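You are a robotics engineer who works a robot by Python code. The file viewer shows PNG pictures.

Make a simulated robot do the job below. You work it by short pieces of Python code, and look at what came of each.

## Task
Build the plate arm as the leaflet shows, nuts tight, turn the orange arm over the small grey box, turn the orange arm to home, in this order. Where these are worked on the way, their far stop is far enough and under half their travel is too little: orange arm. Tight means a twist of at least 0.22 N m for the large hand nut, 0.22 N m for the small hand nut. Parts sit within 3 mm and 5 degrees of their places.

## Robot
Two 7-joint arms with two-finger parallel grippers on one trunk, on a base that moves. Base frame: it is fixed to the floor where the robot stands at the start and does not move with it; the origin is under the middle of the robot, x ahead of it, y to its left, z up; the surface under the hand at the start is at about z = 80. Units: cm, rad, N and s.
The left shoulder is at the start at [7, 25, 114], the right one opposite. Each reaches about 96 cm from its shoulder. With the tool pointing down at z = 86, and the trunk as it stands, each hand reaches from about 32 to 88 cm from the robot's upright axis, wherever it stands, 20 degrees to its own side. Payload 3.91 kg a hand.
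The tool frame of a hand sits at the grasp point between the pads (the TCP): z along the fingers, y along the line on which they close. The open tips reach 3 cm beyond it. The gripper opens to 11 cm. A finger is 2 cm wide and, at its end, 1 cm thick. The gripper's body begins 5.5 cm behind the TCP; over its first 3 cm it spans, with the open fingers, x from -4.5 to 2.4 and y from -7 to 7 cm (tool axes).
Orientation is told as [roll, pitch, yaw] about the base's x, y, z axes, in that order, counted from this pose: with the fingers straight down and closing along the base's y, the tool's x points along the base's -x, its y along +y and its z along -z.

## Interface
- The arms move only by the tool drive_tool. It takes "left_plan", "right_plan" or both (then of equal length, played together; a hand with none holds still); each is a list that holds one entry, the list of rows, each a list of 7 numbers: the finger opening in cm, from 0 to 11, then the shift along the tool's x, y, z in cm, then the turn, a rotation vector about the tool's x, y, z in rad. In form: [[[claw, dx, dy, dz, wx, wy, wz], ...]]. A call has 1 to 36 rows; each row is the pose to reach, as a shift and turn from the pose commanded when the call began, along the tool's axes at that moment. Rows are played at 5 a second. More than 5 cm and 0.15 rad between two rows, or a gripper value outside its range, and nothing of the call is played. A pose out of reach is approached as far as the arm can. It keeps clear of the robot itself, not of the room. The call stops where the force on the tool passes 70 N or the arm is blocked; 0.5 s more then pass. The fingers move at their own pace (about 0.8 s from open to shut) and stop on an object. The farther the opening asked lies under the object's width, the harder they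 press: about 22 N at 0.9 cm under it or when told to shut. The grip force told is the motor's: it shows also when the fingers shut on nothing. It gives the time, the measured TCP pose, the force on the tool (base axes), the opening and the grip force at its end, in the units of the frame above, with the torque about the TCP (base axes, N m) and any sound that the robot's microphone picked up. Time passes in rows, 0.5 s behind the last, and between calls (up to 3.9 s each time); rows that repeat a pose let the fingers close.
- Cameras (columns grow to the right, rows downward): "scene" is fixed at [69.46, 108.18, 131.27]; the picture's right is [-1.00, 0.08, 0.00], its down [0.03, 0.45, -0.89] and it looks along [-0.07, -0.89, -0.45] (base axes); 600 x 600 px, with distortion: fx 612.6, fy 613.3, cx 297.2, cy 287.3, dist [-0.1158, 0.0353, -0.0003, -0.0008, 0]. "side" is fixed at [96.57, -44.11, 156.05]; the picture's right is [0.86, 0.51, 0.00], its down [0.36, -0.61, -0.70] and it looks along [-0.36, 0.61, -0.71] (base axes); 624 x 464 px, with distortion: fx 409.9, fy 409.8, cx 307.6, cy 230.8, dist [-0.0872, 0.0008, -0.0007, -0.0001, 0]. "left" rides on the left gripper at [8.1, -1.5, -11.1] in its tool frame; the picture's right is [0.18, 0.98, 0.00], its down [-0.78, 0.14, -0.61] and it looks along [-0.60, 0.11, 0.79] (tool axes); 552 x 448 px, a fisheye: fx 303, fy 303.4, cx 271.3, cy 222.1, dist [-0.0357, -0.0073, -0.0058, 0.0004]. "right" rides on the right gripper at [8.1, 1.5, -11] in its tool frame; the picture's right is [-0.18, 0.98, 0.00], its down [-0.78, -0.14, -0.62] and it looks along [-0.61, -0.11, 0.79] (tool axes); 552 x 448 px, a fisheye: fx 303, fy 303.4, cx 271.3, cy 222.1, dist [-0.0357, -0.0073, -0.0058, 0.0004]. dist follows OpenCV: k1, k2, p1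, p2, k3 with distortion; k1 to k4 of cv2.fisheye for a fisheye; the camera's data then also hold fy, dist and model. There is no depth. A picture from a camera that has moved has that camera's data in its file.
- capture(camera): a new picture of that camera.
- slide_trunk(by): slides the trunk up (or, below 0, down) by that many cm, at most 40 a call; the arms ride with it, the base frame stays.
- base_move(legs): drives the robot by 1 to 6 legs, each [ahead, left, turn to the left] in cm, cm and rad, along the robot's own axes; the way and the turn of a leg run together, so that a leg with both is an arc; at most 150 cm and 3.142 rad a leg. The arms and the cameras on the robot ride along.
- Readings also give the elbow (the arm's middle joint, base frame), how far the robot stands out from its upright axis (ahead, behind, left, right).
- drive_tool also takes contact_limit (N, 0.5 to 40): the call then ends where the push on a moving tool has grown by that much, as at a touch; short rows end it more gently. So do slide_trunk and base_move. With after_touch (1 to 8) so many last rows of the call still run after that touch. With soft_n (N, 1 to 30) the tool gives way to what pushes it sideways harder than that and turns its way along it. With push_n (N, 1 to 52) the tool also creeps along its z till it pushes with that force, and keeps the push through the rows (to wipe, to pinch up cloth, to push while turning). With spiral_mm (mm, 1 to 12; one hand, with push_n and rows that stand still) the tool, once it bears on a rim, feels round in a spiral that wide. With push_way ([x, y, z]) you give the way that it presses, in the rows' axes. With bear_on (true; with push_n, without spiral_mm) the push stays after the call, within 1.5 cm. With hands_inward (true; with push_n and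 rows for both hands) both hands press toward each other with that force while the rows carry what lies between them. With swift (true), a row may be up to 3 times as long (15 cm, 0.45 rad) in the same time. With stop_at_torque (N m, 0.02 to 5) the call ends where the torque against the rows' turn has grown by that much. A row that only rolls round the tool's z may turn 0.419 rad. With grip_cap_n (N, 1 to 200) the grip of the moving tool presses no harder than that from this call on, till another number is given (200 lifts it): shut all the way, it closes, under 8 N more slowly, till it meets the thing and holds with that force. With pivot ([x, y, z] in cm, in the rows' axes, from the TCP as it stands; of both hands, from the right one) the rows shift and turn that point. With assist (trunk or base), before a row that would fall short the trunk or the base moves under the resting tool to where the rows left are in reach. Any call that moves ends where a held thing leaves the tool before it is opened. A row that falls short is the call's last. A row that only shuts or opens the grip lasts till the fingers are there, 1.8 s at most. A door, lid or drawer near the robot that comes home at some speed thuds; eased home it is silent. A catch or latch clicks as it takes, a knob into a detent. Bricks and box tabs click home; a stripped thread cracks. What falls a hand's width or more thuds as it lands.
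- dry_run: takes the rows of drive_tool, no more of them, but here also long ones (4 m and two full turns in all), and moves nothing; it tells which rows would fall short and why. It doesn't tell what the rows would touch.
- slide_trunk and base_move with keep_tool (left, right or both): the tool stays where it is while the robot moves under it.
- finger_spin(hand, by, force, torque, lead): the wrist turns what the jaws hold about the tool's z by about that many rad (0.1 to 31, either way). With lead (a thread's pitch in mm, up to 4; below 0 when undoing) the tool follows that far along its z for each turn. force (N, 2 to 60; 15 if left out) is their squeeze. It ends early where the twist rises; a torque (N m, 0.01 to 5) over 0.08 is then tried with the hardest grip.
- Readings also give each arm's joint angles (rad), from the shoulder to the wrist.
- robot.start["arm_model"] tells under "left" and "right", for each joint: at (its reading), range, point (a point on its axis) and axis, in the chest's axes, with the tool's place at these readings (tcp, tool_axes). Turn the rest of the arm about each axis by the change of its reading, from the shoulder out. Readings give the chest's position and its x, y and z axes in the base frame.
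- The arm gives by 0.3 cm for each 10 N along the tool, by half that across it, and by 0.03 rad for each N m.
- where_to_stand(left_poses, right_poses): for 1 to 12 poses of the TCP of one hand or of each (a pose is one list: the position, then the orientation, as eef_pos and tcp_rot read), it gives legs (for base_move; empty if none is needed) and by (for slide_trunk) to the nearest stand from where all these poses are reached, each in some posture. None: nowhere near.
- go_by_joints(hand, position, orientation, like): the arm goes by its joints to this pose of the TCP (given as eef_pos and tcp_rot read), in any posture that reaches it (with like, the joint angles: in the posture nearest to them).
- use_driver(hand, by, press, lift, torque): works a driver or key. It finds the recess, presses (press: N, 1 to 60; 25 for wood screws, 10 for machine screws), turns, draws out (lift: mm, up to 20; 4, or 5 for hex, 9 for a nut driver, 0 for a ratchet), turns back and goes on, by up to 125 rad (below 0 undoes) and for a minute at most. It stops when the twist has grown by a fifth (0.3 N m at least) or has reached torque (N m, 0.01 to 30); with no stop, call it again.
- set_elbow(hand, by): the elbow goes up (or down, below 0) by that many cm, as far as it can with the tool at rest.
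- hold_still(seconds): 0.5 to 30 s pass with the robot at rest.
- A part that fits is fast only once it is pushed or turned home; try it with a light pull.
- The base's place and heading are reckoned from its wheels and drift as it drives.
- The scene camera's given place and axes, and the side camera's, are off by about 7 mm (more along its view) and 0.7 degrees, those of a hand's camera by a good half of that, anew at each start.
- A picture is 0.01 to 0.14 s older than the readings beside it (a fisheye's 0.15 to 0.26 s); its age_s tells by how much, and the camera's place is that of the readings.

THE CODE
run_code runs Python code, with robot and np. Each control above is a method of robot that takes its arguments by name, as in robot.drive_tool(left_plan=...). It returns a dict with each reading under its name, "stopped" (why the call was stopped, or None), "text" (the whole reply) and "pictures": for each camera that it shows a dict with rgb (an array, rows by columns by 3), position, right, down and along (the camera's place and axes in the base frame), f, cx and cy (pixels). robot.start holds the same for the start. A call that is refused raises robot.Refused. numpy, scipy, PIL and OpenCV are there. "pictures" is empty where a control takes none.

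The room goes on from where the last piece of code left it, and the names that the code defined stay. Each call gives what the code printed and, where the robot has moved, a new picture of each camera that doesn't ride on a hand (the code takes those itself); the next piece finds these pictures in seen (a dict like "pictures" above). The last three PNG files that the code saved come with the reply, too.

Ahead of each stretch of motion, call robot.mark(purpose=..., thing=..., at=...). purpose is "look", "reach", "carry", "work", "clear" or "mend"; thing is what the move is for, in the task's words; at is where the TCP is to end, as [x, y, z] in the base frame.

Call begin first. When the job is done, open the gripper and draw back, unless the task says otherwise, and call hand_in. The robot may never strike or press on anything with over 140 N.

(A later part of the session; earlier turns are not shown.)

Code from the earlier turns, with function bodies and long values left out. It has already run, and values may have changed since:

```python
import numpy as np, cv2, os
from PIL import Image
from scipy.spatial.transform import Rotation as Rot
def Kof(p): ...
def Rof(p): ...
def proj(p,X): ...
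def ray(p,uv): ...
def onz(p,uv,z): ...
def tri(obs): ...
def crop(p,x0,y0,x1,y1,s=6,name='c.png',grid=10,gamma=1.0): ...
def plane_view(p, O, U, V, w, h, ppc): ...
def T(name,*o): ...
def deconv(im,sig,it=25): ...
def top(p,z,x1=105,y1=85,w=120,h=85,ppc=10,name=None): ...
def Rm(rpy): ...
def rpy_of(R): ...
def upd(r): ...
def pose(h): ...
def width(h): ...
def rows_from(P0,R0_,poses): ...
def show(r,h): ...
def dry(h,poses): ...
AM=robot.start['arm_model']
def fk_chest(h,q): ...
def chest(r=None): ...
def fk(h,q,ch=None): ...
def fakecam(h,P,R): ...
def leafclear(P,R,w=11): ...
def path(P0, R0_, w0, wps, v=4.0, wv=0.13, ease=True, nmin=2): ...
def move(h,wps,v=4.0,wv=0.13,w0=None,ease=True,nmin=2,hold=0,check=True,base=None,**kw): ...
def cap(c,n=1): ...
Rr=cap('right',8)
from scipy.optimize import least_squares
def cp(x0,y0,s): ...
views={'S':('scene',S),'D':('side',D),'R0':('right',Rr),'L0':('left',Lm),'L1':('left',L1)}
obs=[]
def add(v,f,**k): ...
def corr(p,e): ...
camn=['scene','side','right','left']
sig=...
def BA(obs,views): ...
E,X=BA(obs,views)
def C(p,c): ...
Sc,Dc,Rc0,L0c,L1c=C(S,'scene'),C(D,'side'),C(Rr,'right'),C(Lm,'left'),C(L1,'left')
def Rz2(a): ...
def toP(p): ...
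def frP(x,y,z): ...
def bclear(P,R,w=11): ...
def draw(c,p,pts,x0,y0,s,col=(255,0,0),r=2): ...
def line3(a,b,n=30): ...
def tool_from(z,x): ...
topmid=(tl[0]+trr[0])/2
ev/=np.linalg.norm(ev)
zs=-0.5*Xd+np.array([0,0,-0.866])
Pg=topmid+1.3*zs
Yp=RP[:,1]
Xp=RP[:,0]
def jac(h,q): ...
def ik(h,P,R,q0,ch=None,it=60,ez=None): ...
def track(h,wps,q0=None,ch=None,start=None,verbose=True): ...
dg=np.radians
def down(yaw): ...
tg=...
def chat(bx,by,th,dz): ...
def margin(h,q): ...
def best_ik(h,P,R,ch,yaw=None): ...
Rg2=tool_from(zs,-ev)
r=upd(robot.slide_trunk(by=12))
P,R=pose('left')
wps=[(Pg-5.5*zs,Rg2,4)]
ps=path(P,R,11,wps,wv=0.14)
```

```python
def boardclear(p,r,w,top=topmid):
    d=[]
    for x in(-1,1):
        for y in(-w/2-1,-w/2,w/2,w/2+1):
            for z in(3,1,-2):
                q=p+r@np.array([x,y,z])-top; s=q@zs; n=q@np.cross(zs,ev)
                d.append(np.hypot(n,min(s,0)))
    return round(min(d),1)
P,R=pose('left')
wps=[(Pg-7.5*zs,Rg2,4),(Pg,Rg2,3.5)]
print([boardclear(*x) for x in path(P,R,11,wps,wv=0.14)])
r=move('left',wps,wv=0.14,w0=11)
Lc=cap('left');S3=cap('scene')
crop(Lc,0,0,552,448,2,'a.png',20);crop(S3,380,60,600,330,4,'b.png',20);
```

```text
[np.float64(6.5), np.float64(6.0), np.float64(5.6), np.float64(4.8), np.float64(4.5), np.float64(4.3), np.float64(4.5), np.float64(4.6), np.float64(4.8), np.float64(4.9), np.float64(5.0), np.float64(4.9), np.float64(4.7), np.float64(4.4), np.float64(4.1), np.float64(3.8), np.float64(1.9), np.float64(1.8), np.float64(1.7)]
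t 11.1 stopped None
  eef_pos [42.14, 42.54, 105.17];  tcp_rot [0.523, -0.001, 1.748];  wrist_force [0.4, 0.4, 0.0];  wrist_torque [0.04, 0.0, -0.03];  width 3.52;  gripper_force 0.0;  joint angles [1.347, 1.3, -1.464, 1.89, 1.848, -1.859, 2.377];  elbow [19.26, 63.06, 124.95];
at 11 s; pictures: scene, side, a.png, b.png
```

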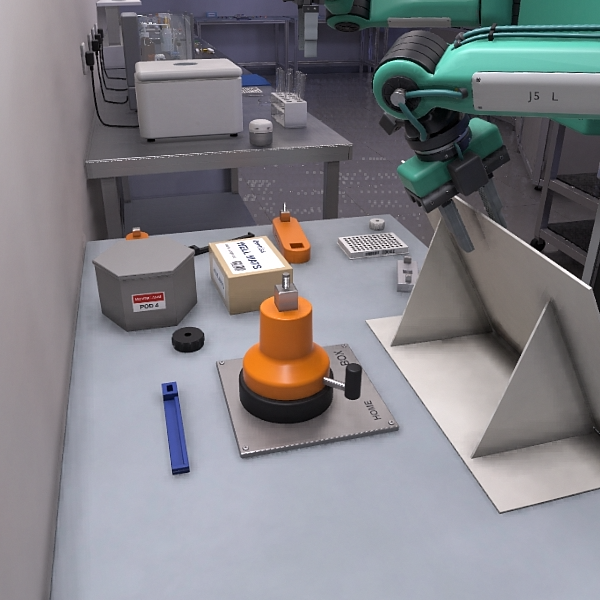

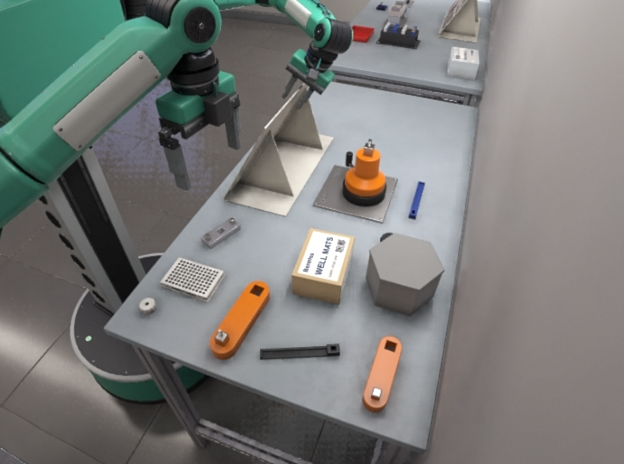

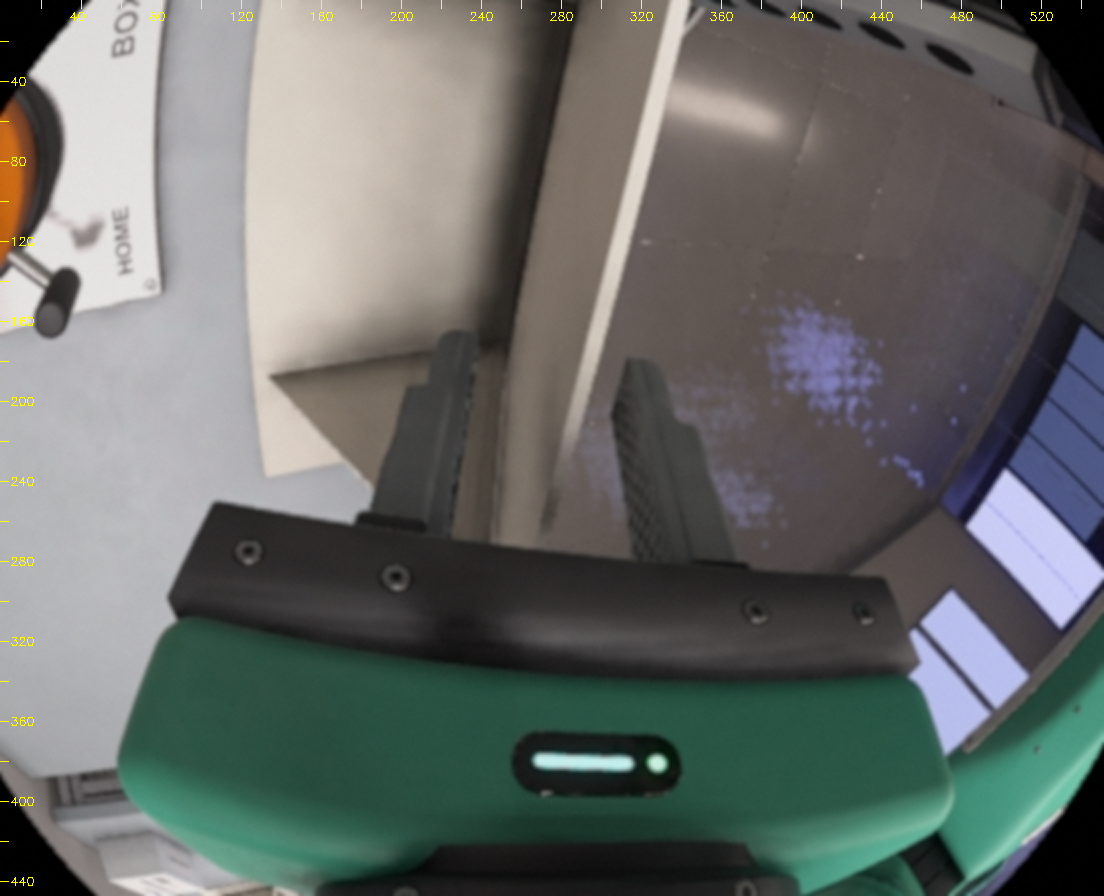

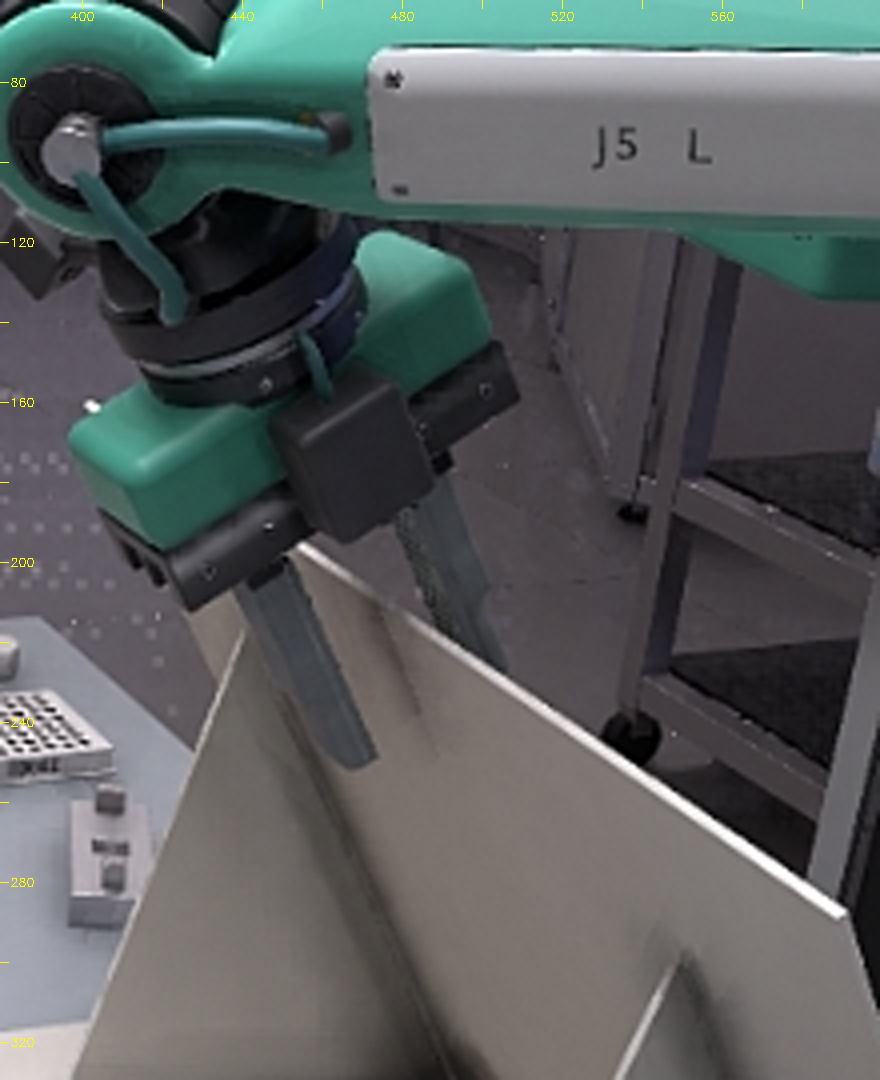

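```python
def grip(h,w,n=1,**kw):
    r=upd(robot.drive_tool(**{h+'_plan':[[[w,0,0,0,0,0,0]]*n]},**kw)); show(r,h); return r
r=grip('left',0)
robot.mark(purpose='carry',thing='leaflet stand, aside along the table',at=(Pg+38*Yp).round(1).tolist())
P,R=pose('left')
r=move('left',[(P+[0,0,1.6]+1.0*Yp,R,0)],v=0.6,nmin=3,hold=0)
```

```text
t 11.7 stopped None
  eef_pos [42.12, 42.54, 105.14];  tcp_rot [0.523, 0.001, 1.748];  wrist_force [-0.8, -1.7, 0.5];  wrist_torque [-0.01, -0.07, 0.01];  width 0.29;  gripper_force 22.0;  joint angles [1.347, 1.3, -1.464, 1.89, 1.848, -1.857, 2.374];  elbow [19.26, 63.06, 124.95];
t 13.2 stopped None
  eef_pos [42.02, 43.81, 106.86];  tcp_rot [0.521, -0.001, 1.746];  wrist_force [0.0, 0.0, -3.1];  wrist_torque [0.03, -0.14, 0.02];  width 0.29;  gripper_force 21.8;  joint angles [1.367, 1.325, -1.443, 1.89, 1.861, -1.895, 2.361];  elbow [18.3, 63.42, 125.67];
at 13 s; pictures: scene, side
```

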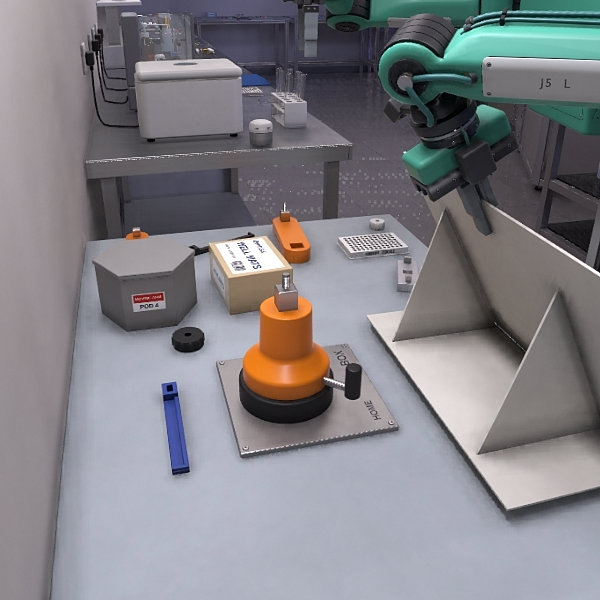

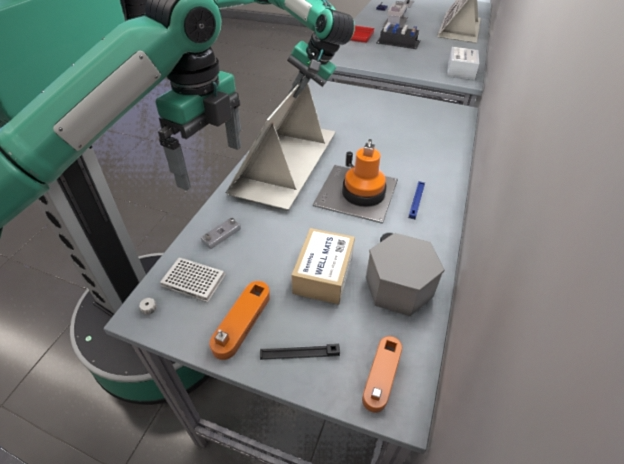

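```python
P,R=pose('left'); P0g=np.array([42.12,42.54,105.15])
end=P0g+38*Yp
r=move('left',[(end+[0,0,1.7]-1.5*Yp,R,0),(end+[0,0,0.9],R,0)],v=2.4)
if r and not r['stopped']:
    r=move('left',[(end,R,0)],v=0.4,hold=1,ease=False)
```

```text
t 17.8 stopped None
  eef_pos [35.34, 79.97, 106.17];  tcp_rot [0.524, -0.007, 1.744];  wrist_force [-1.3, 0.9, -2.6];  wrist_torque [0.0, -0.15, -0.03];  width 0.29;  gripper_force 21.7;  joint angles [1.257, 1.51, -1.363, 1.107, 1.468, -1.972, 1.319];  elbow [11.22, 64.82, 126.87];
t 18.8 stopped None
  eef_pos [35.62, 79.89, 105.11];  tcp_rot [0.522, 0.001, 1.745];  wrist_force [-1.6, 0.8, -3.2];  wrist_torque [0.0, -0.17, 0.0];  width 0.29;  gripper_force 22.2;  joint angles [1.239, 1.501, -1.368, 1.096, 1.485, -1.95, 1.319];  elbow [11.52, 64.98, 126.84];
at 19 s; pictures: scene, side
```

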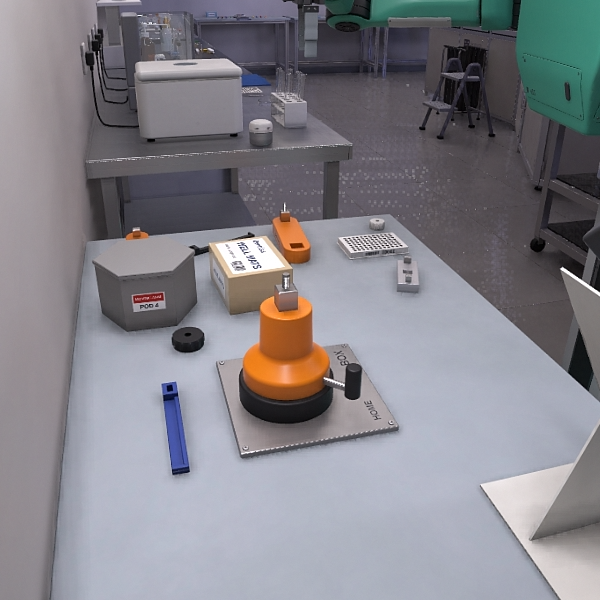

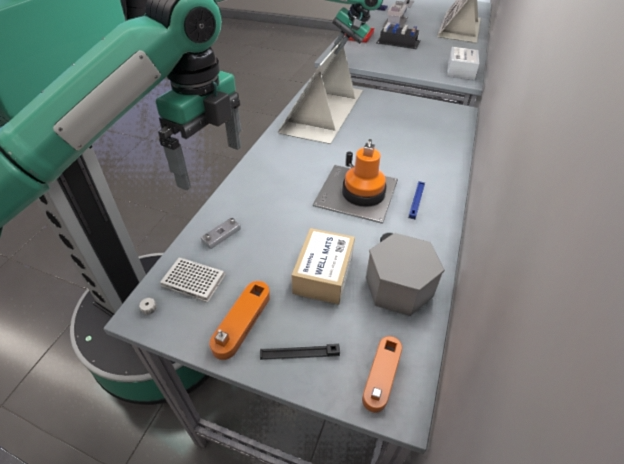

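```python
S3=cap('scene',3);D3=cap('side',3)
c=crop(S3,460,440,600,600,6,None,10); draw(c,Sc,[X['sbr']+38*Yp,X['st1']+38*Yp],460,440,6); Image.fromarray(c).save('a.png')
c=crop(D3,270,10,390,150,7,None,10); draw(c,Dc,[X['sbr']+38*Yp,X['st1']+38*Yp,X['sbl']+38*Yp,frP(-36.4,21.8,80.2)],270,10,7); Image.fromarray(c).save('b.png')
```

```text
at 19 s; pictures: a.png, b.png
```

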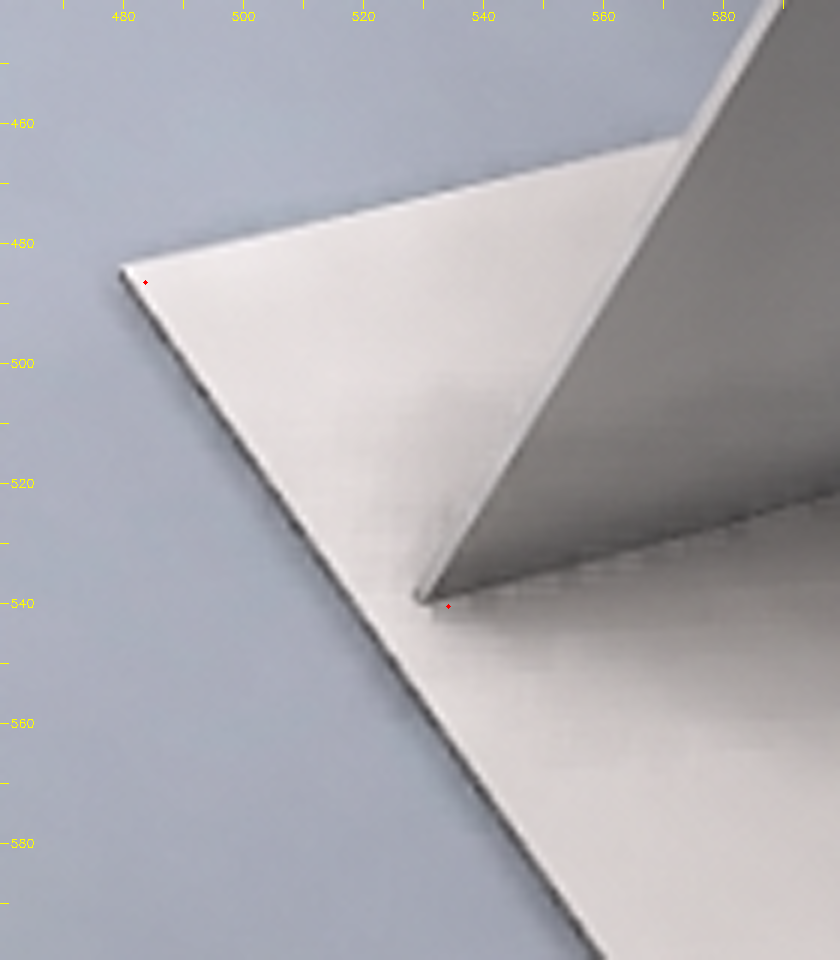

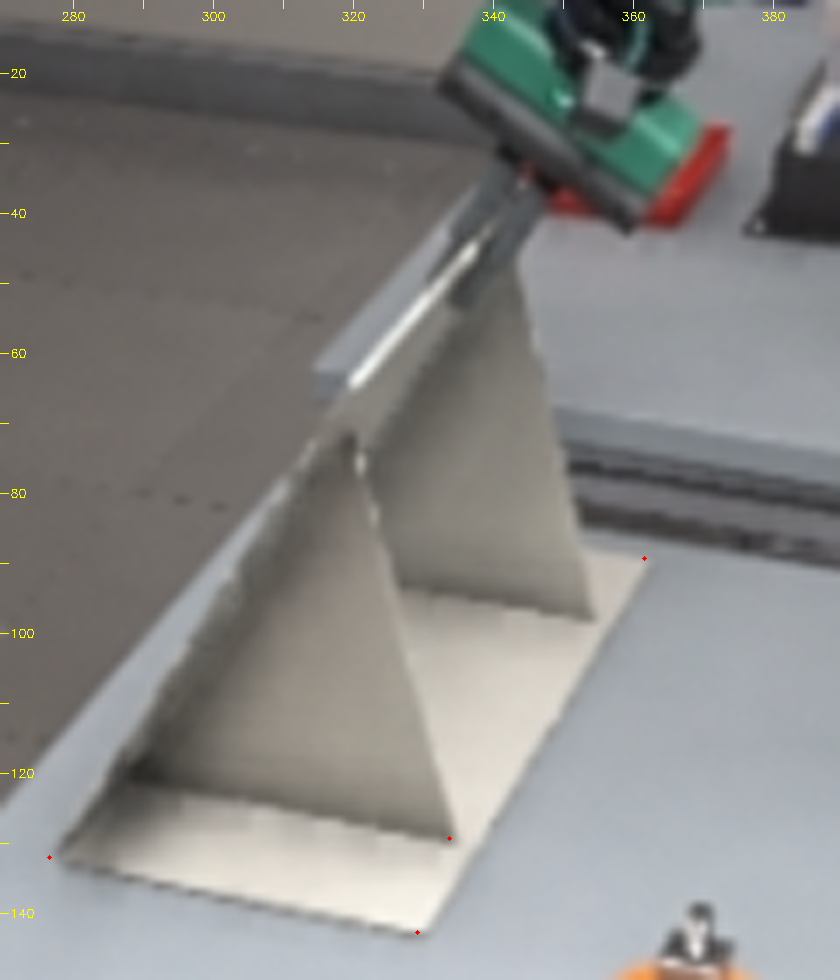

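```python
def move2(lps,rps,check=True,**kw):
    n=max(len(lps),len(rps)); lps=lps+[lps[-1]]*(n-len(lps)); rps=rps+[rps[-1]]*(n-len(rps))
    a=dict(left_plan=[rows_from(*pose('left'),lps)],right_plan=[rows_from(*pose('right'),rps)])
    if check:
        t=robot.dry_run(**a)['text']
        if 'fall short' in t: print('NOT MOVED',t); return None
    r=upd(robot.drive_tool(**a,**kw)); show(r,'left'); show(r,'right'); return r
PL,RL=pose('left'); Ppark=PL.copy(); Rpark=RL.copy()
lps=[(PL+[0,0,-0.1],RL,2.5),(PL+[0,0,-0.1],RL,4),(PL+[0,0,-0.1],RL,4)]+path(PL,RL,4,[(PL-5.5*RL[:,2],RL,4)],v=1.5)
PR,RR=pose('right')
pre=np.array([60.0,-8.2,99.0])
rps=path(PR,RR,11,[(pre,down(-84),8)],wv=0.14)
o=track('right',[(pre,down(-84),8)]); q=o[-1][0]
for t in np.linspace(0,1,15): q,e,pts=ik('right',pre,down(-84),q,chat(3.5*t,21*t,0.5*t,12))
print(e,q.round(2),pts[3].round(0))
robot.mark(purpose='reach',thing='long orange link (left hand lets go of the leaflet stand)',at=pre.tolist())
r=move2(lps,rps)
R1=cap('right',3); pose_R1=pose('right')
crop(R1,0,0,552,448,2,'a.png',20);
```

```text
[60.  -8.2 99. ] err 0.0 [ 1.26  0.46 -1.39  1.61 -1.85  1.62 -0.56] elbow [ 42. -41. 117.] wrist [ 60.  -8. 118.]
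1.5076504578862035e-06 [ 1.05  1.76 -1.36  2.13 -1.65  1.27 -0.78] [ 36. -35. 129.]
t 22.5 stopped None
  eef_pos [38.46, 80.41, 109.92];  tcp_rot [0.524, 0.004, 1.746];  wrist_force [0.9, -0.6, -0.2];  wrist_torque [0.01, 0.0, 0.0];  width 3.99;  gripper_force 0.0;  joint angles [1.696, 1.426, -1.777, 0.99, 1.489, -2.014, 1.278];  elbow [15.02, 64.1, 128.52];
t 22.5 stopped None
  eef_pos [59.8, -8.28, 99.2];  tcp_rot [0.0, 0.002, -1.465];  wrist_force [-1.7, 0.5, 0.2];  wrist_torque [0.0, 0.0, 0.03];  width 7.97;  gripper_force 0.0;  joint angles [1.335, 0.475, -1.501, 1.628, -1.784, 1.539, -0.525];  elbow [42.34, -41.67, 119.91];
at 23 s; pictures: scene, side, a.png
```

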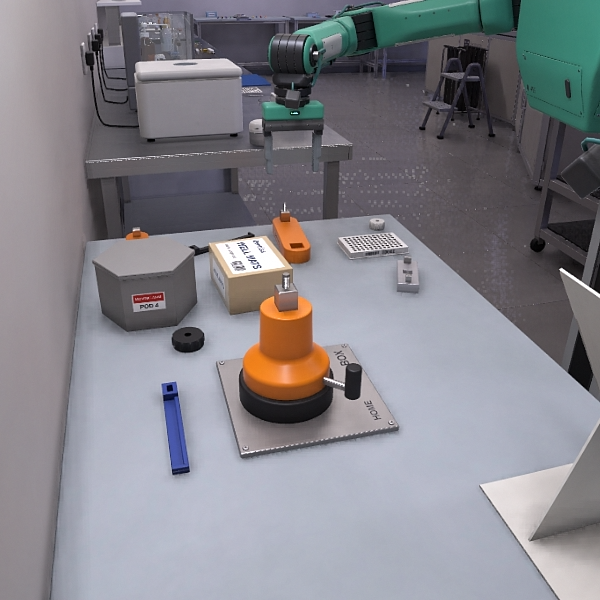

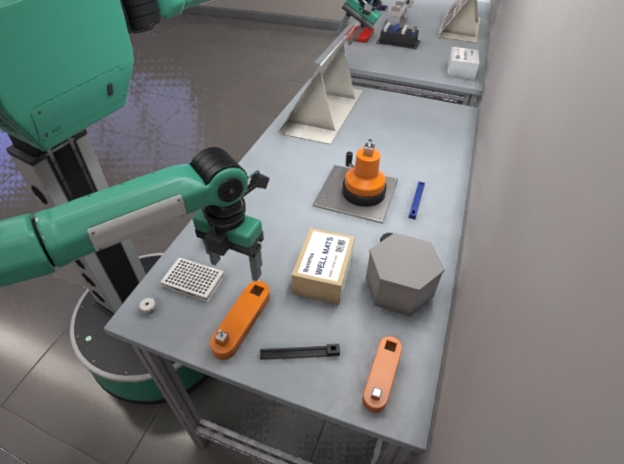

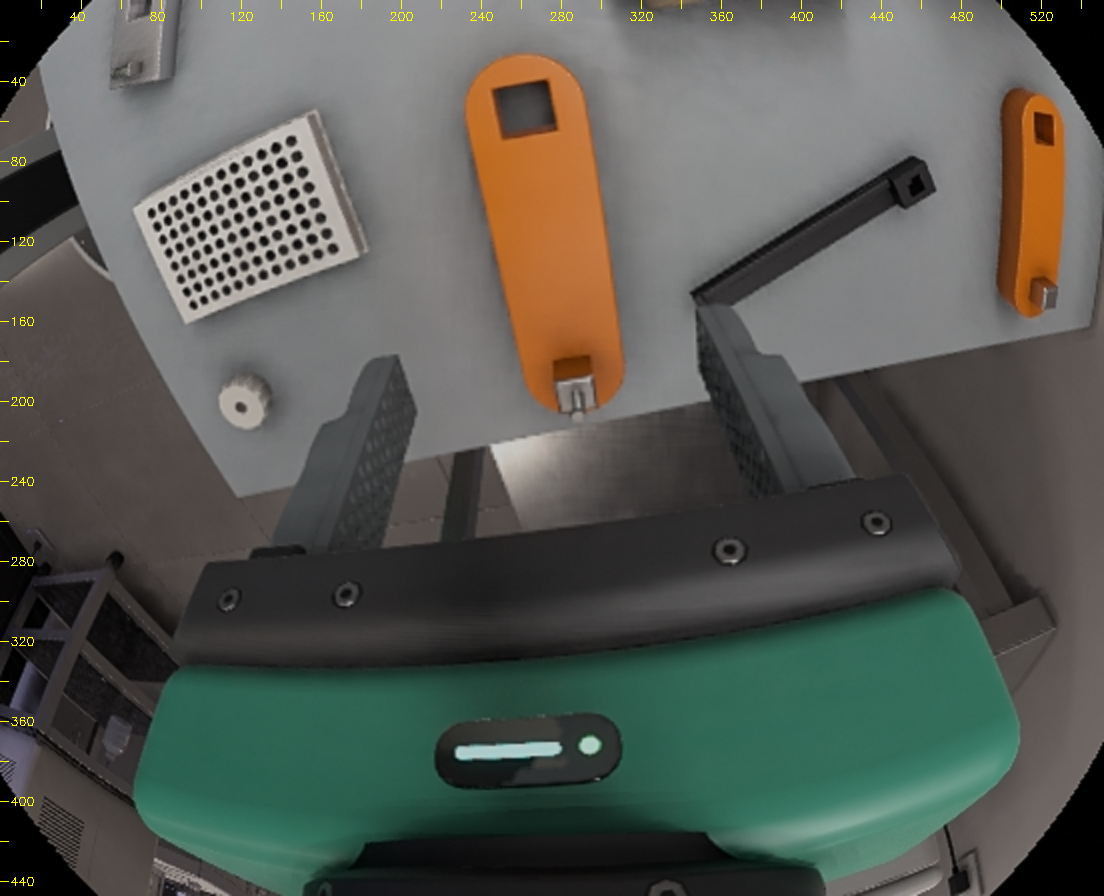

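```python
robot.mark(purpose='reach',thing='long orange link (base to the working stand)',at=pre.tolist())
r=upd(robot.base_move(legs=[[8.7,19.8,0.5]],keep_tool='both'))
print(r['text'])
R2=cap('right',3); pose_R2=pose('right')
crop(R2,0,0,552,448,2,'a.png',20);
```

```text
time: 27.8
left_eef_pos: [38.44, 80.03, 110.01]
left_tcp_rot: [0.522, 0.0, 1.744]
left_wrist_force: [-0.7, -0.3, 0.0]
left_wrist_torque: [-0.01, 0.02, -0.04]
left_width: 3.99
left_gripper_force: 0.0
left_joint angles: [1.665, 0.789, -1.751, 1.421, 1.812, -1.965, 1.894]
left_elbow: [10.67, 83.96, 130.47]
right_eef_pos: [59.44, -8.79, 99.2]
right_tcp_rot: [0.0, -0.003, -1.468]
right_wrist_force: [0.2, -0.5, -0.7]
right_wrist_torque: [0.01, -0.01, 0.01]
right_width: 7.97
right_gripper_force: 0.1
right_joint angles: [1.126, 1.765, -1.473, 2.142, -1.691, 1.239, -0.777]
right_elbow: [35.98, -35.02, 130.24]
trunk travel left (down, up): [-71.4, 22.6]
robot x, y, heading: [3.34, 20.74, 0.494]
stands out: [74.6, 29.0, 59.7, 71.5]
chest position: [3.63, 21.18, 127.74]
chest axes: [[0.8794, 0.476, -0.0031], [-0.476, 0.8794, 0.0006], [0.003, 0.0009, 1.0]]
at 28 s; pictures: scene, side, a.png
```

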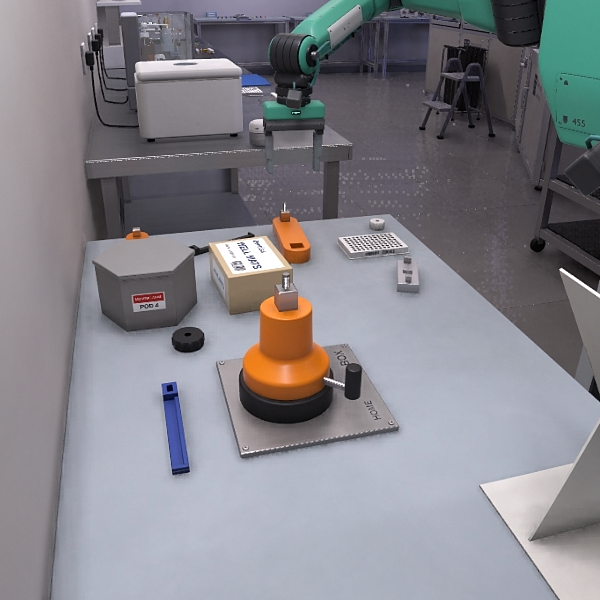

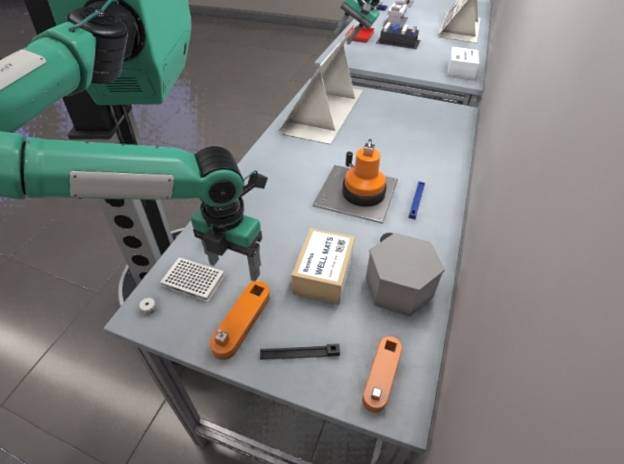

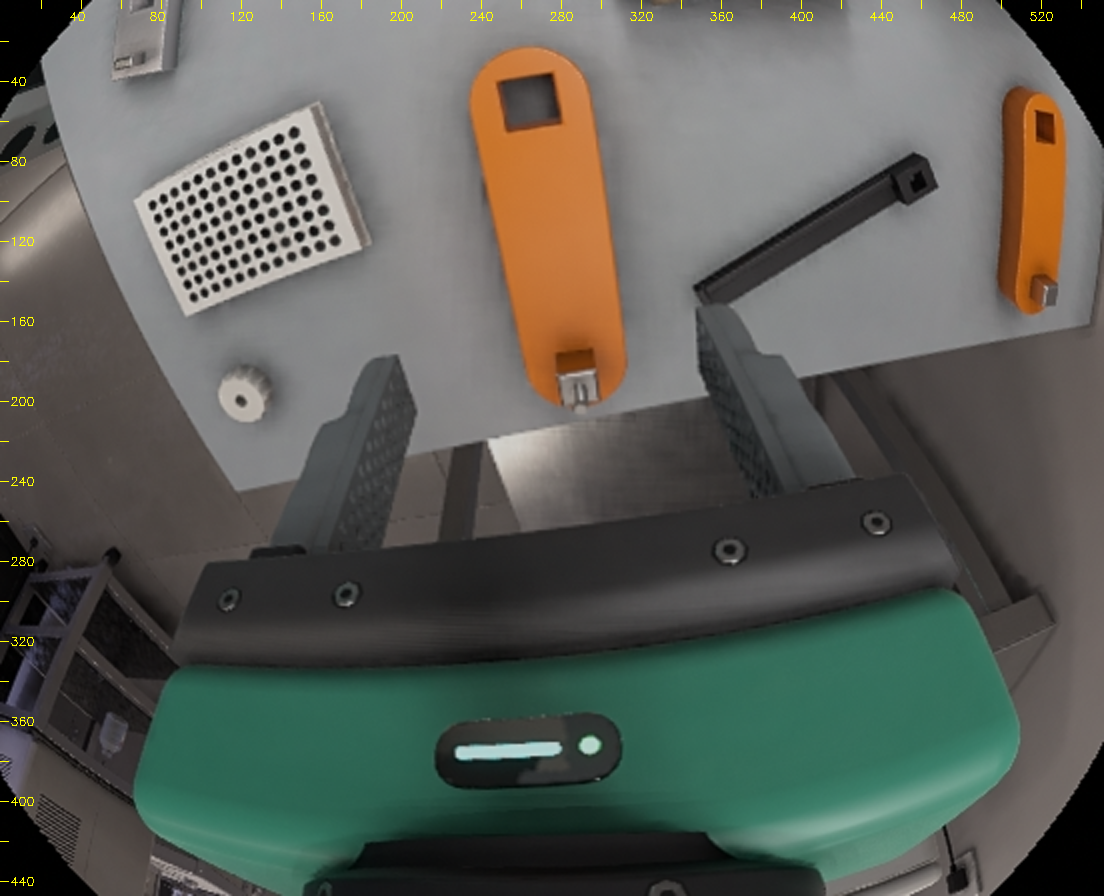

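```python
for p,(P,R) in ((R1,pose_R1),(R2,pose_R2)):
    print((R.T@(p['position']-P)).round(3), (Rof(p)@R).round(4).tolist())
rr=robot.capture(camera='right'); print(rr.keys()); print(rr['pictures']['right']['position'], R2['position'])
crop(R2,220,10,330,220,6,'a.png',10)
crop(R2,50,0,200,220,6,'b.png',10)
crop(R2,340,30,552,170,6,'c.png',10,gamma=0.7);
```

```text
[  7.993   1.55  -11.134] [[-0.1799, 0.9837, 0.0028], [-0.7768, -0.1402, -0.6139], [-0.6034, -0.1127, 0.7894]]
[  8.011   1.443 -11.054] [[-0.1773, 0.9841, -0.0001], [-0.777, -0.1401, -0.6137], [-0.604, -0.1088, 0.7896]]
dict_keys(['stopped', 'text', 'taken', 'pictures'])
[ 60.05  -0.64 110.23] [ 60.05  -0.64 110.23]
at 28 s; pictures: a.png, b.png, c.png
```

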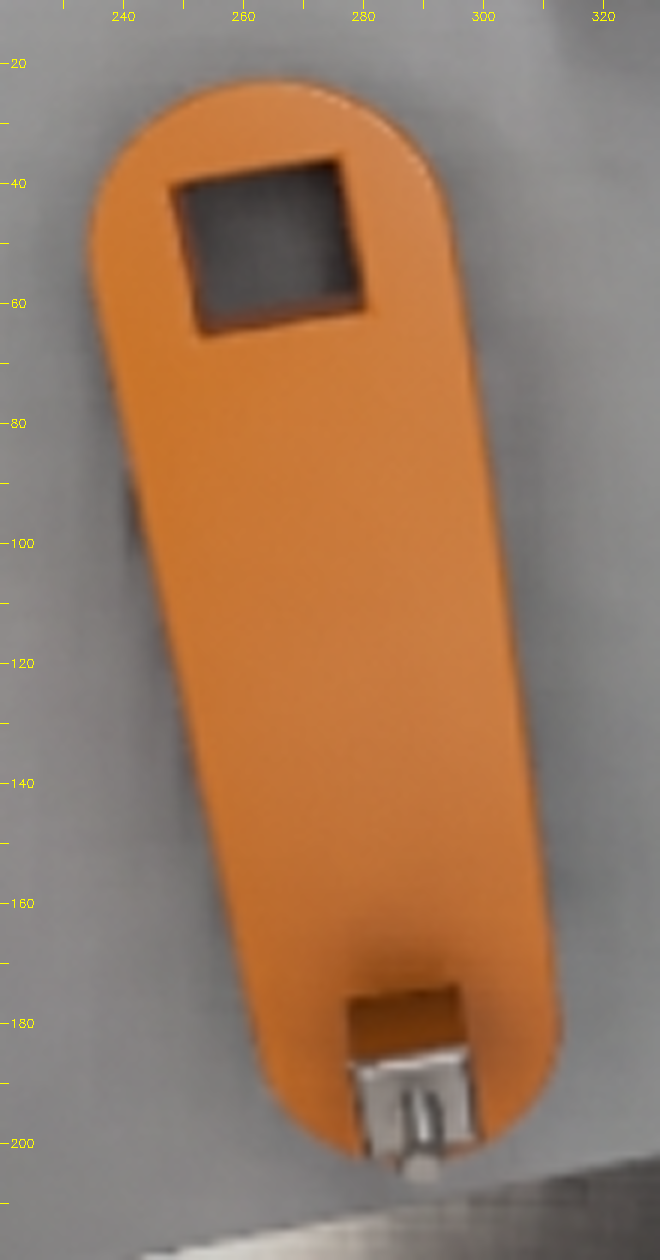

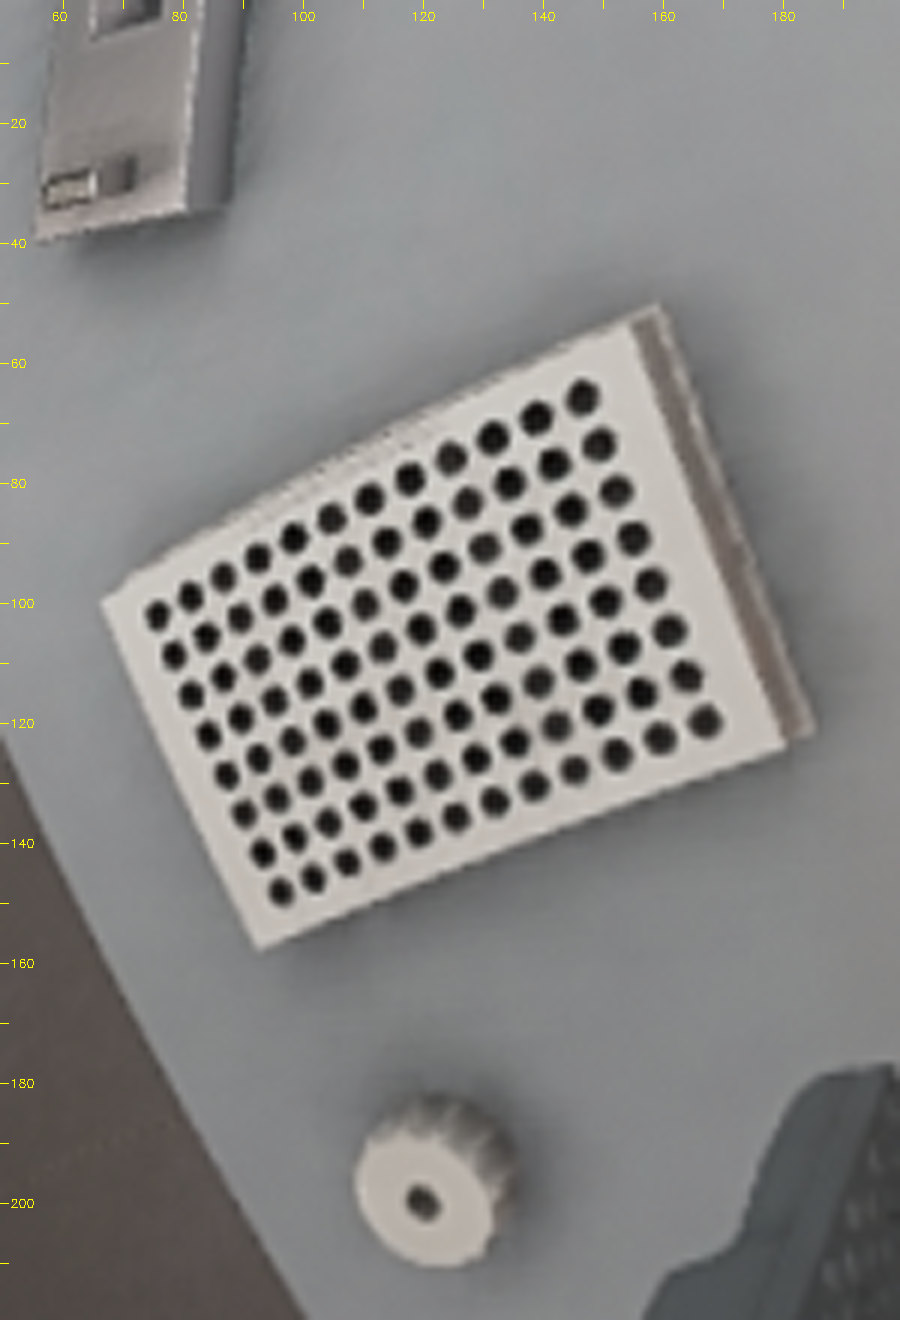

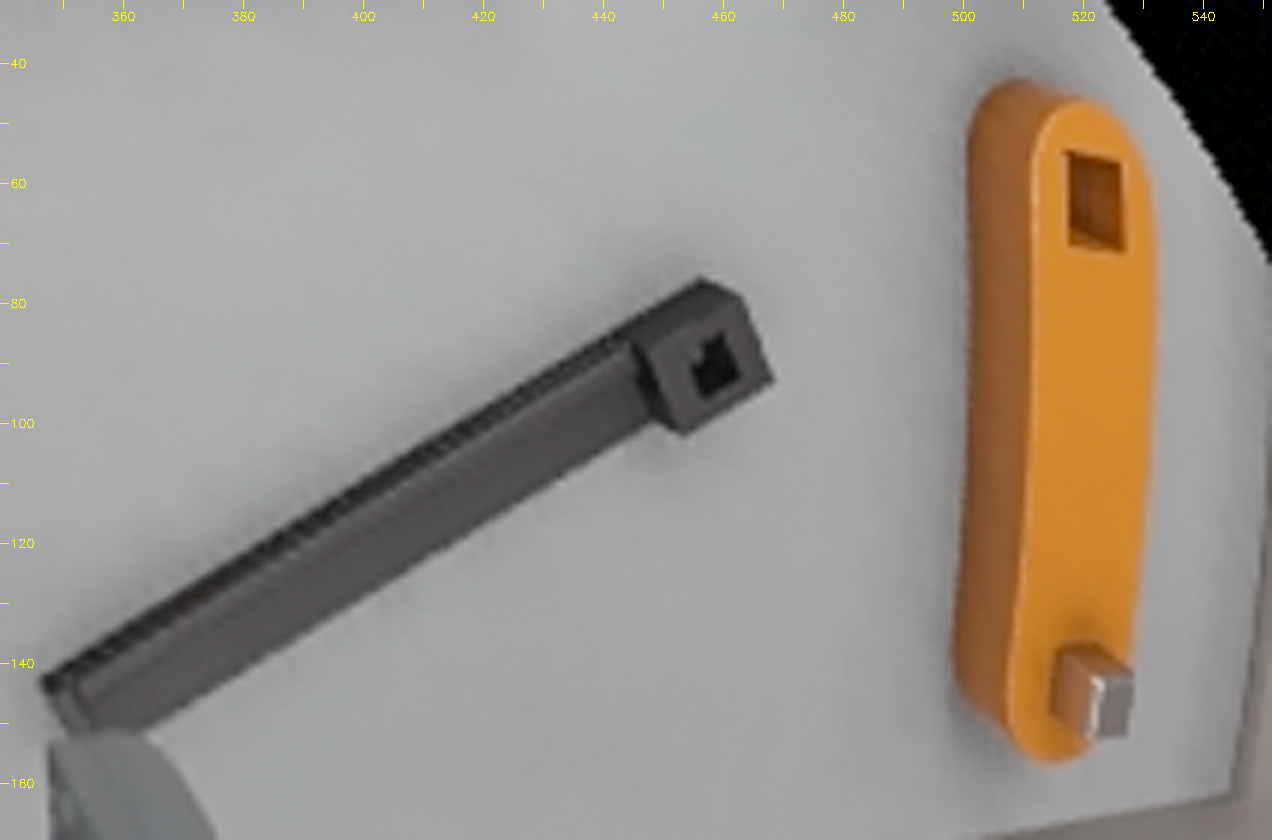

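```python
from scipy import ndimage as ndi
def gray(p): return p['rgb'].astype(np.float32).mean(2)
def blob(p,uv,rad):
    g=gray(p); u,v=uv
    for _ in range(4):
        x0,y0=int(round(u)),int(round(v)); k=int(np.ceil(rad))+1
        if x0-k<0 or y0-k<0: return None
        yy,xx=np.mgrid[y0-k:y0+k+1,x0-k:x0+k+1]; w=g[y0-k:y0+k+1,x0-k:x0+k+1]
        m=np.clip(rad+0.5-np.hypot(xx-u,yy-v),0,1); hi=np.percentile(w,85); lo=w[m>0].min()
        ww=np.clip(hi-0.25*(hi-lo)-w,0,None)*m
        if ww.sum()<=0: return None
        u,v=(ww*xx).sum()/ww.sum(),(ww*yy).sum()/ww.sum()
    return (u,v)
GI=np.array([(i-5.5,j-3.5) for i in range(12) for j in range(8)])
def grid3(g): return np.c_[g[:2]+g[4]*GI@Rz2(g[3]).T,np.full(96,g[2])]
def wells(p,pc,corners,rad):
    # corners: image points of wells with known indices
    idx=[i for i,u in corners]; uv=np.array([u for i,u in corners])
    g0=np.array([43.5,-6.5,81.5,dg(10),0.9])
    s=least_squares(lambda g:np.r_[(proj(pc,grid3(g)[idx])-uv).ravel(),(g[4]-0.9)*1000],g0)
    out=[]
    for i,u in enumerate(proj(pc,grid3(s.x))):
        b=blob(p,u,rad)
        if b is not None and np.hypot(*(np.array(b)-u))<1.5: out.append((i,b))
    print(s.x.round(3),len(out)); return out
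f=cp(50,0,6)
W={}
W['R2']=wells(R2,C(R2,'right'),[(7,f(157,615)),(95,f(581,397)),(88,f(705,722)),(0,f(281,891))],2.9)
f=cp(0,0,2)
W['R1']=wells(R1,C(R1,'right'),[(7,f(151,213)),(95,f(291,141)),(88,f(333,248)),(0,f(193,305))],2.9)
f=cp(170,0,5)
W['R0']=wells(Rr,C(Rr,'right'),[(88,f(382,137)),(95,f(624,58)),(56,f(330,17))],3.0)
views.update({'R1':('right',R1),'R2':('right',R2)})
before={'S','D','R0','L0','L1','R1'}
add('R2',cp(220,10,6),h1a=(169,185),h1b=(341,155),h1c=(370,310),h1d=(200,339),s1=(421,1167))
add('R2',cp(50,0,6),sn=(423,1202),w_hl=(785,747),w_ll=(258,952),w_lh=(102,602),w_hh=(630,324))
add('R2',cp(340,30,6),kh=(715,366),h2=(1097,202),p2=(1113,709))
add('R1',cp(0,0,2),sn=(240.5,407.5),kh=(916.5,185.5),h2=(1044.5,128.5),s1=(577.5,416))
add('R0',cp(170,0,5),h1a=(733,432),h1b=(755,525),h1c=(657,549),h1d=(632,455))
add('D',cp(120,200,4),h2=(1083,584),p2=(1026,770))
def rigid(p,d):
    q=dict(p); M=Rot.from_euler('z',d[2]).as_matrix(); c=np.array([55.,10,0])
    q['position']=M@(p['position']-c)+c+np.array([d[0],d[1],0]); q['right'],q['down'],q['along']=Rof(p)@M.T; return q
def BA2(extra=None,nex=0,xe0=None,quiet=False):
    names=sorted({n for v,n,u in obs if sum(1 for _,m,_ in obs if m==n)>1}); vs=list(views)
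    hv=[v for v in vs if views[v][0] in('left','right')]
    X0=[tri([(C(views[v][1],views[v][0]),u) for v,m,u in obs if m==n])[0] for n in names]
    ob={v:[(names.index(n),u) for vv,n,u in obs if vv==v and n in names] for v in vs}
    n0=24+3+5; n1=n0+6*len(hv); n2=n1+nex
    def cams(x):
        E={c:x[6*i:6*i+6] for i,c in enumerate(camn)}; cs={}
        for v in vs:
            c,p=views[v]; q=corr(p,E[c])
            if v in hv: k=n0+6*hv.index(v); q=corr(q,x[k:k+6])
            cs[v]=rigid(q,x[24:27]) if v in before else q
        return E,cs
    def res(x):
        E,cs=cams(x); Xp_=x[n2:].reshape(-1,3); G=grid3(x[27:32]); r=[]
        for v in vs:
            o=ob[v]
            if o: r.append(((proj(cs[v],Xp_[[i for i,u in o]])-np.array([u for i,u in o]))/0.35).ravel())
            if v in W: r.append(((proj(cs[v],G[[i for i,u in W[v]]])-np.array([u for i,u in W[v]]))/0.6).ravel())
        r+=[E[c]/np.array(sig[c]) for c in camn]+[x[24:27]/[1,1,.02],[(x[31]-.9)/0.01]]
        r.append((x[n0:n1].reshape(-1,6)/np.array([.04,.04,.04,.0015,.0015,.0015])).ravel())
        if extra: r.append(extra(E,cs,dict(zip(names,Xp_)),x[n1:n2]))
        return np.concatenate(r)
    x0=np.concatenate([np.concatenate([E[c] for c in camn]),np.zeros(3),[43.5,-6.5,81.5,dg(10),0.9],np.zeros(6*len(hv)),xe0 if nex else [],np.ravel(X0)])
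    s=least_squares(res,x0,loss='soft_l1',f_scale=2,x_scale='jac',max_nfev=25)
    E_,cs=cams(s.x); Xn=dict(zip(names,s.x[n2:].reshape(-1,3)))
    sd=np.sqrt(np.diag(np.linalg.inv(s.jac.T@s.jac)))
    print('right',E_['right'].round(4),'+-',sd[12:18].round(4)); print('drift',s.x[24:27].round(4),'grid',s.x[27:32].round(4),'cost',round(s.cost,1))
    if not quiet:
        for i,v in enumerate(hv): print(v,s.x[n0+6*i:n0+6*i+6].round(4))
    return E_,cs,Xn,s.x[24:27],s.x[27:32],s.x[n1:n2]
E,cs,X,drift,G,_=BA2()
for n in X: print(n,X[n].round(2),[(v,(proj(cs[v],X[n])[0]-u).round(1).tolist()) for v,m,u in obs if m==n and np.abs(proj(cs[v],X[n])[0]-u).max()>0.5])
```

```text
[43.465 -6.634 81.596  0.169  0.9  ] 96
[43.65  -6.461 81.841  0.175  0.9  ] 96
[43.353 -6.459 81.49   0.171  0.9  ] 24
right [-0.0418  0.0467 -0.0044 -0.002  -0.0028 -0.0021] +- [0.0945 0.1521 0.1697 0.0025 0.0025 0.0026]
drift [-0.0255 -0.2616 -0.0069] grid [43.3521 -6.7518 81.436   0.168   0.8989] cost 57.2
R0 [ 0.0005  0.0199 -0.0186  0.0006  0.      0.    ]
L0 [-0.0074 -0.0006 -0.0165  0.0003  0.0013 -0.0002]
L1 [ 0.0056 -0.0003  0.0115 -0.0004 -0.0012 -0.0002]
R1 [-0.0014 -0.0499  0.0627 -0.0009 -0.0003 -0.0003]
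R2 [ 0.0002  0.025  -0.034   0.0001  0.      0.0001]
b_hh [72.25 18.74 86.93] []
b_hl [75.94  4.44 86.97] []
b_lh [61.75 16.   86.92] []
b_ll [65.46  1.73 86.93] []
bb_ll [65.51  1.7  80.31] []
bh [80.1  40.19 81.5 ] []
c1 [74.18 33.14 80.68] [('R0', [-0.9, 0.2]), ('L0', [1.0, 0.1])]
c2 [70.89 52.81 80.72] [('D', [0.2, -0.6])]
c3 [51.37 49.34 80.65] []
c4 [54.75 29.86 80.64] []
ch [39.94  8.31 81.82] [('D', [0.6, -0.1])]
h1 [59.32 -3.08 82.84] []
h1a [57.94 -1.94 82.63] []
h1b [60.47 -1.7  82.78] []
h1c [60.74 -4.23 82.71] []
h1d [58.17 -4.49 82.53] []
h2 [89.97 -0.91 82.39] []
ht [57.01 47.11 88.24] []
kh [80.1  -6.56 81.57] [('R0', [0.3, 0.7])]
ln [78.57 27.18 81.76] []
ltr [ 46.38  22.02 106.37] []
p2 [ 91.49 -11.78  83.95] []
s0 [64.76 41.5  98.26] []
s1 [ 60.63 -16.97  86.79] []
sbl [43.33 63.97 80.17] []
sbr [50.38 22.58 80.24] []
sn [ 40.09 -17.81  81.93] []
st1 [47.93 30.62 80.42] []
st2 [43.7  55.47 80.31] []
w_hh [48.82 -1.72 81.58] [('S', [-0.7, 0.1]), ('R0', [-0.3, -0.7])]
w_hl [50.16 -9.67 81.49] [('S', [-1.3, -0.2]), ('R0', [-0.0, -0.6])]
w_lh [36.7  -3.82 81.5 ] [('S', [0.2, 0.8])]
w_ll [ 38.04 -11.78  81.51] []
at 28 s; pictures: none, as the robot has not moved
```

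```python
COL=X['s0'][:2].copy(); TH=np.arctan2(*((X['c2']-X['c1']+X['c3']-X['c4'])[[1,0]]))-np.pi/2; print(COL,np.degrees(TH))
RP=Rot.from_euler('z',TH).as_matrix(); Xp,Yp=RP[:,0],RP[:,1]; THd=np.degrees(TH)
h1=np.mean([X['h1'+k] for k in 'abcd'],0); d1=X['s1']-h1; d1[2]=0; d1/=np.linalg.norm(d1); a1=np.degrees(np.arctan2(d1[1],d1[0])); print(h1,a1)
G1=h1+4.5*d1; G1[2]=83.55
sq=[(G1,down(a1),7),(G1+[0,2,14],down(a1-20),0),((62,20,106),down(-175),0),(frP(0,4.5,104),down(THd-270),0),(frP(0,4.5,97.3),down(THd-270),0)]
track('right',sq); print(dry('right',[(np.array(p,float),r,w) for p,r,w in sq]))
```

```text
[64.75914776 41.49732006] 9.687546335822606
[59.32860069 -3.08681754 82.66455028] -84.65043447326518
[59.7 -7.6 83.6] err 0.0 [ 0.96  1.53 -1.68  1.94 -1.9   0.92 -0.64] elbow [ 43. -31. 125.] wrist [ 60.  -8. 103.]
[59.7 -5.6 97.6] err 0.0 [ 1.14  1.67 -1.5   2.13 -1.73  1.25 -0.32] elbow [ 39. -34. 129.] wrist [ 60.  -6. 117.]
[ 62.  20. 106.] err 0.0 [ 1.33  1.03 -1.35  2.02 -1.68  1.64  1.39] elbow [ 56. -17. 123.] wrist [ 62.  20. 125.]
[ 64.   45.9 104. ] err 0.0 [ 1.27  0.34 -1.24  1.41 -1.89  1.75  2.89] elbow [ 59.  10. 117.] wrist [ 64.  46. 123.]
[64.  45.9 97.3] err 0.0 [ 1.16  0.33 -1.23  1.37 -1.99  1.68  2.86] elbow [ 58.  10. 113.] wrist [ 64.  46. 116.]
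every row is in reach
at 28 s; pictures: scene, side
```

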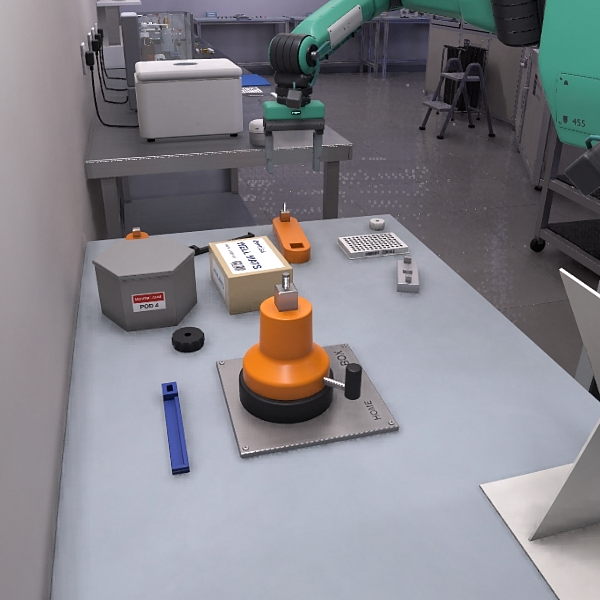

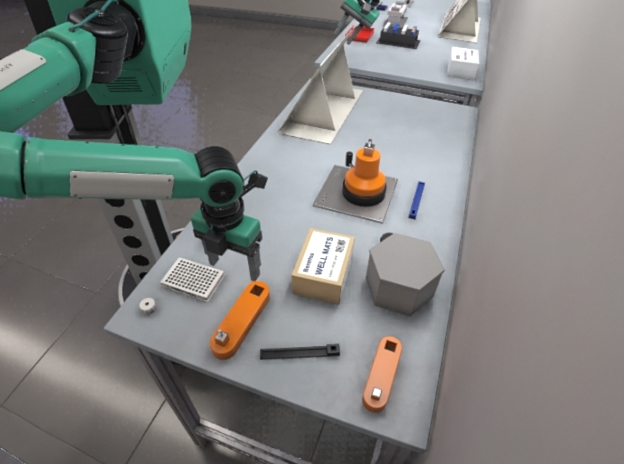

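```python
G1[2]=83.7
LOG=[]
def shot(n=3):
    p=cap('right',n); p['tcp']=pose('right'); p['w']=width('right'); LOG.append(p); return p
R1['tcp']=pose_R1;R2['tcp']=pose_R2;LOG+=[R1,R2]
robot.mark(purpose='reach',thing='long orange link',at=G1.round(1).tolist())
r=move('right',[(G1+[0,0,5],down(a1),7),(G1,down(a1),7)],v=3,w0=8)
R3=shot(); crop(R3,0,0,552,300,2,'a.png',20);
c=crop(R3,170,40,390,280,5,None,10); draw(c,C(R3,'right'),[X['h1'+k] for k in 'abcd'],170,40,5); Image.fromarray(c).save('b.png')
```

```text
t 29.8 stopped None
  eef_pos [60.14, -7.64, 85.57];  tcp_rot [-0.032, -0.003, -1.471];  wrist_force [5.5, -9.1, 55.9];  wrist_torque [-0.37, 1.92, 0.12];  width 6.97;  gripper_force 0.1;  joint angles [0.937, 1.546, -1.602, 1.941, -1.831, 0.99, -0.705];  elbow [42.25, -31.85, 125.9];
at 30 s; pictures: scene, side, a.png, b.png
```

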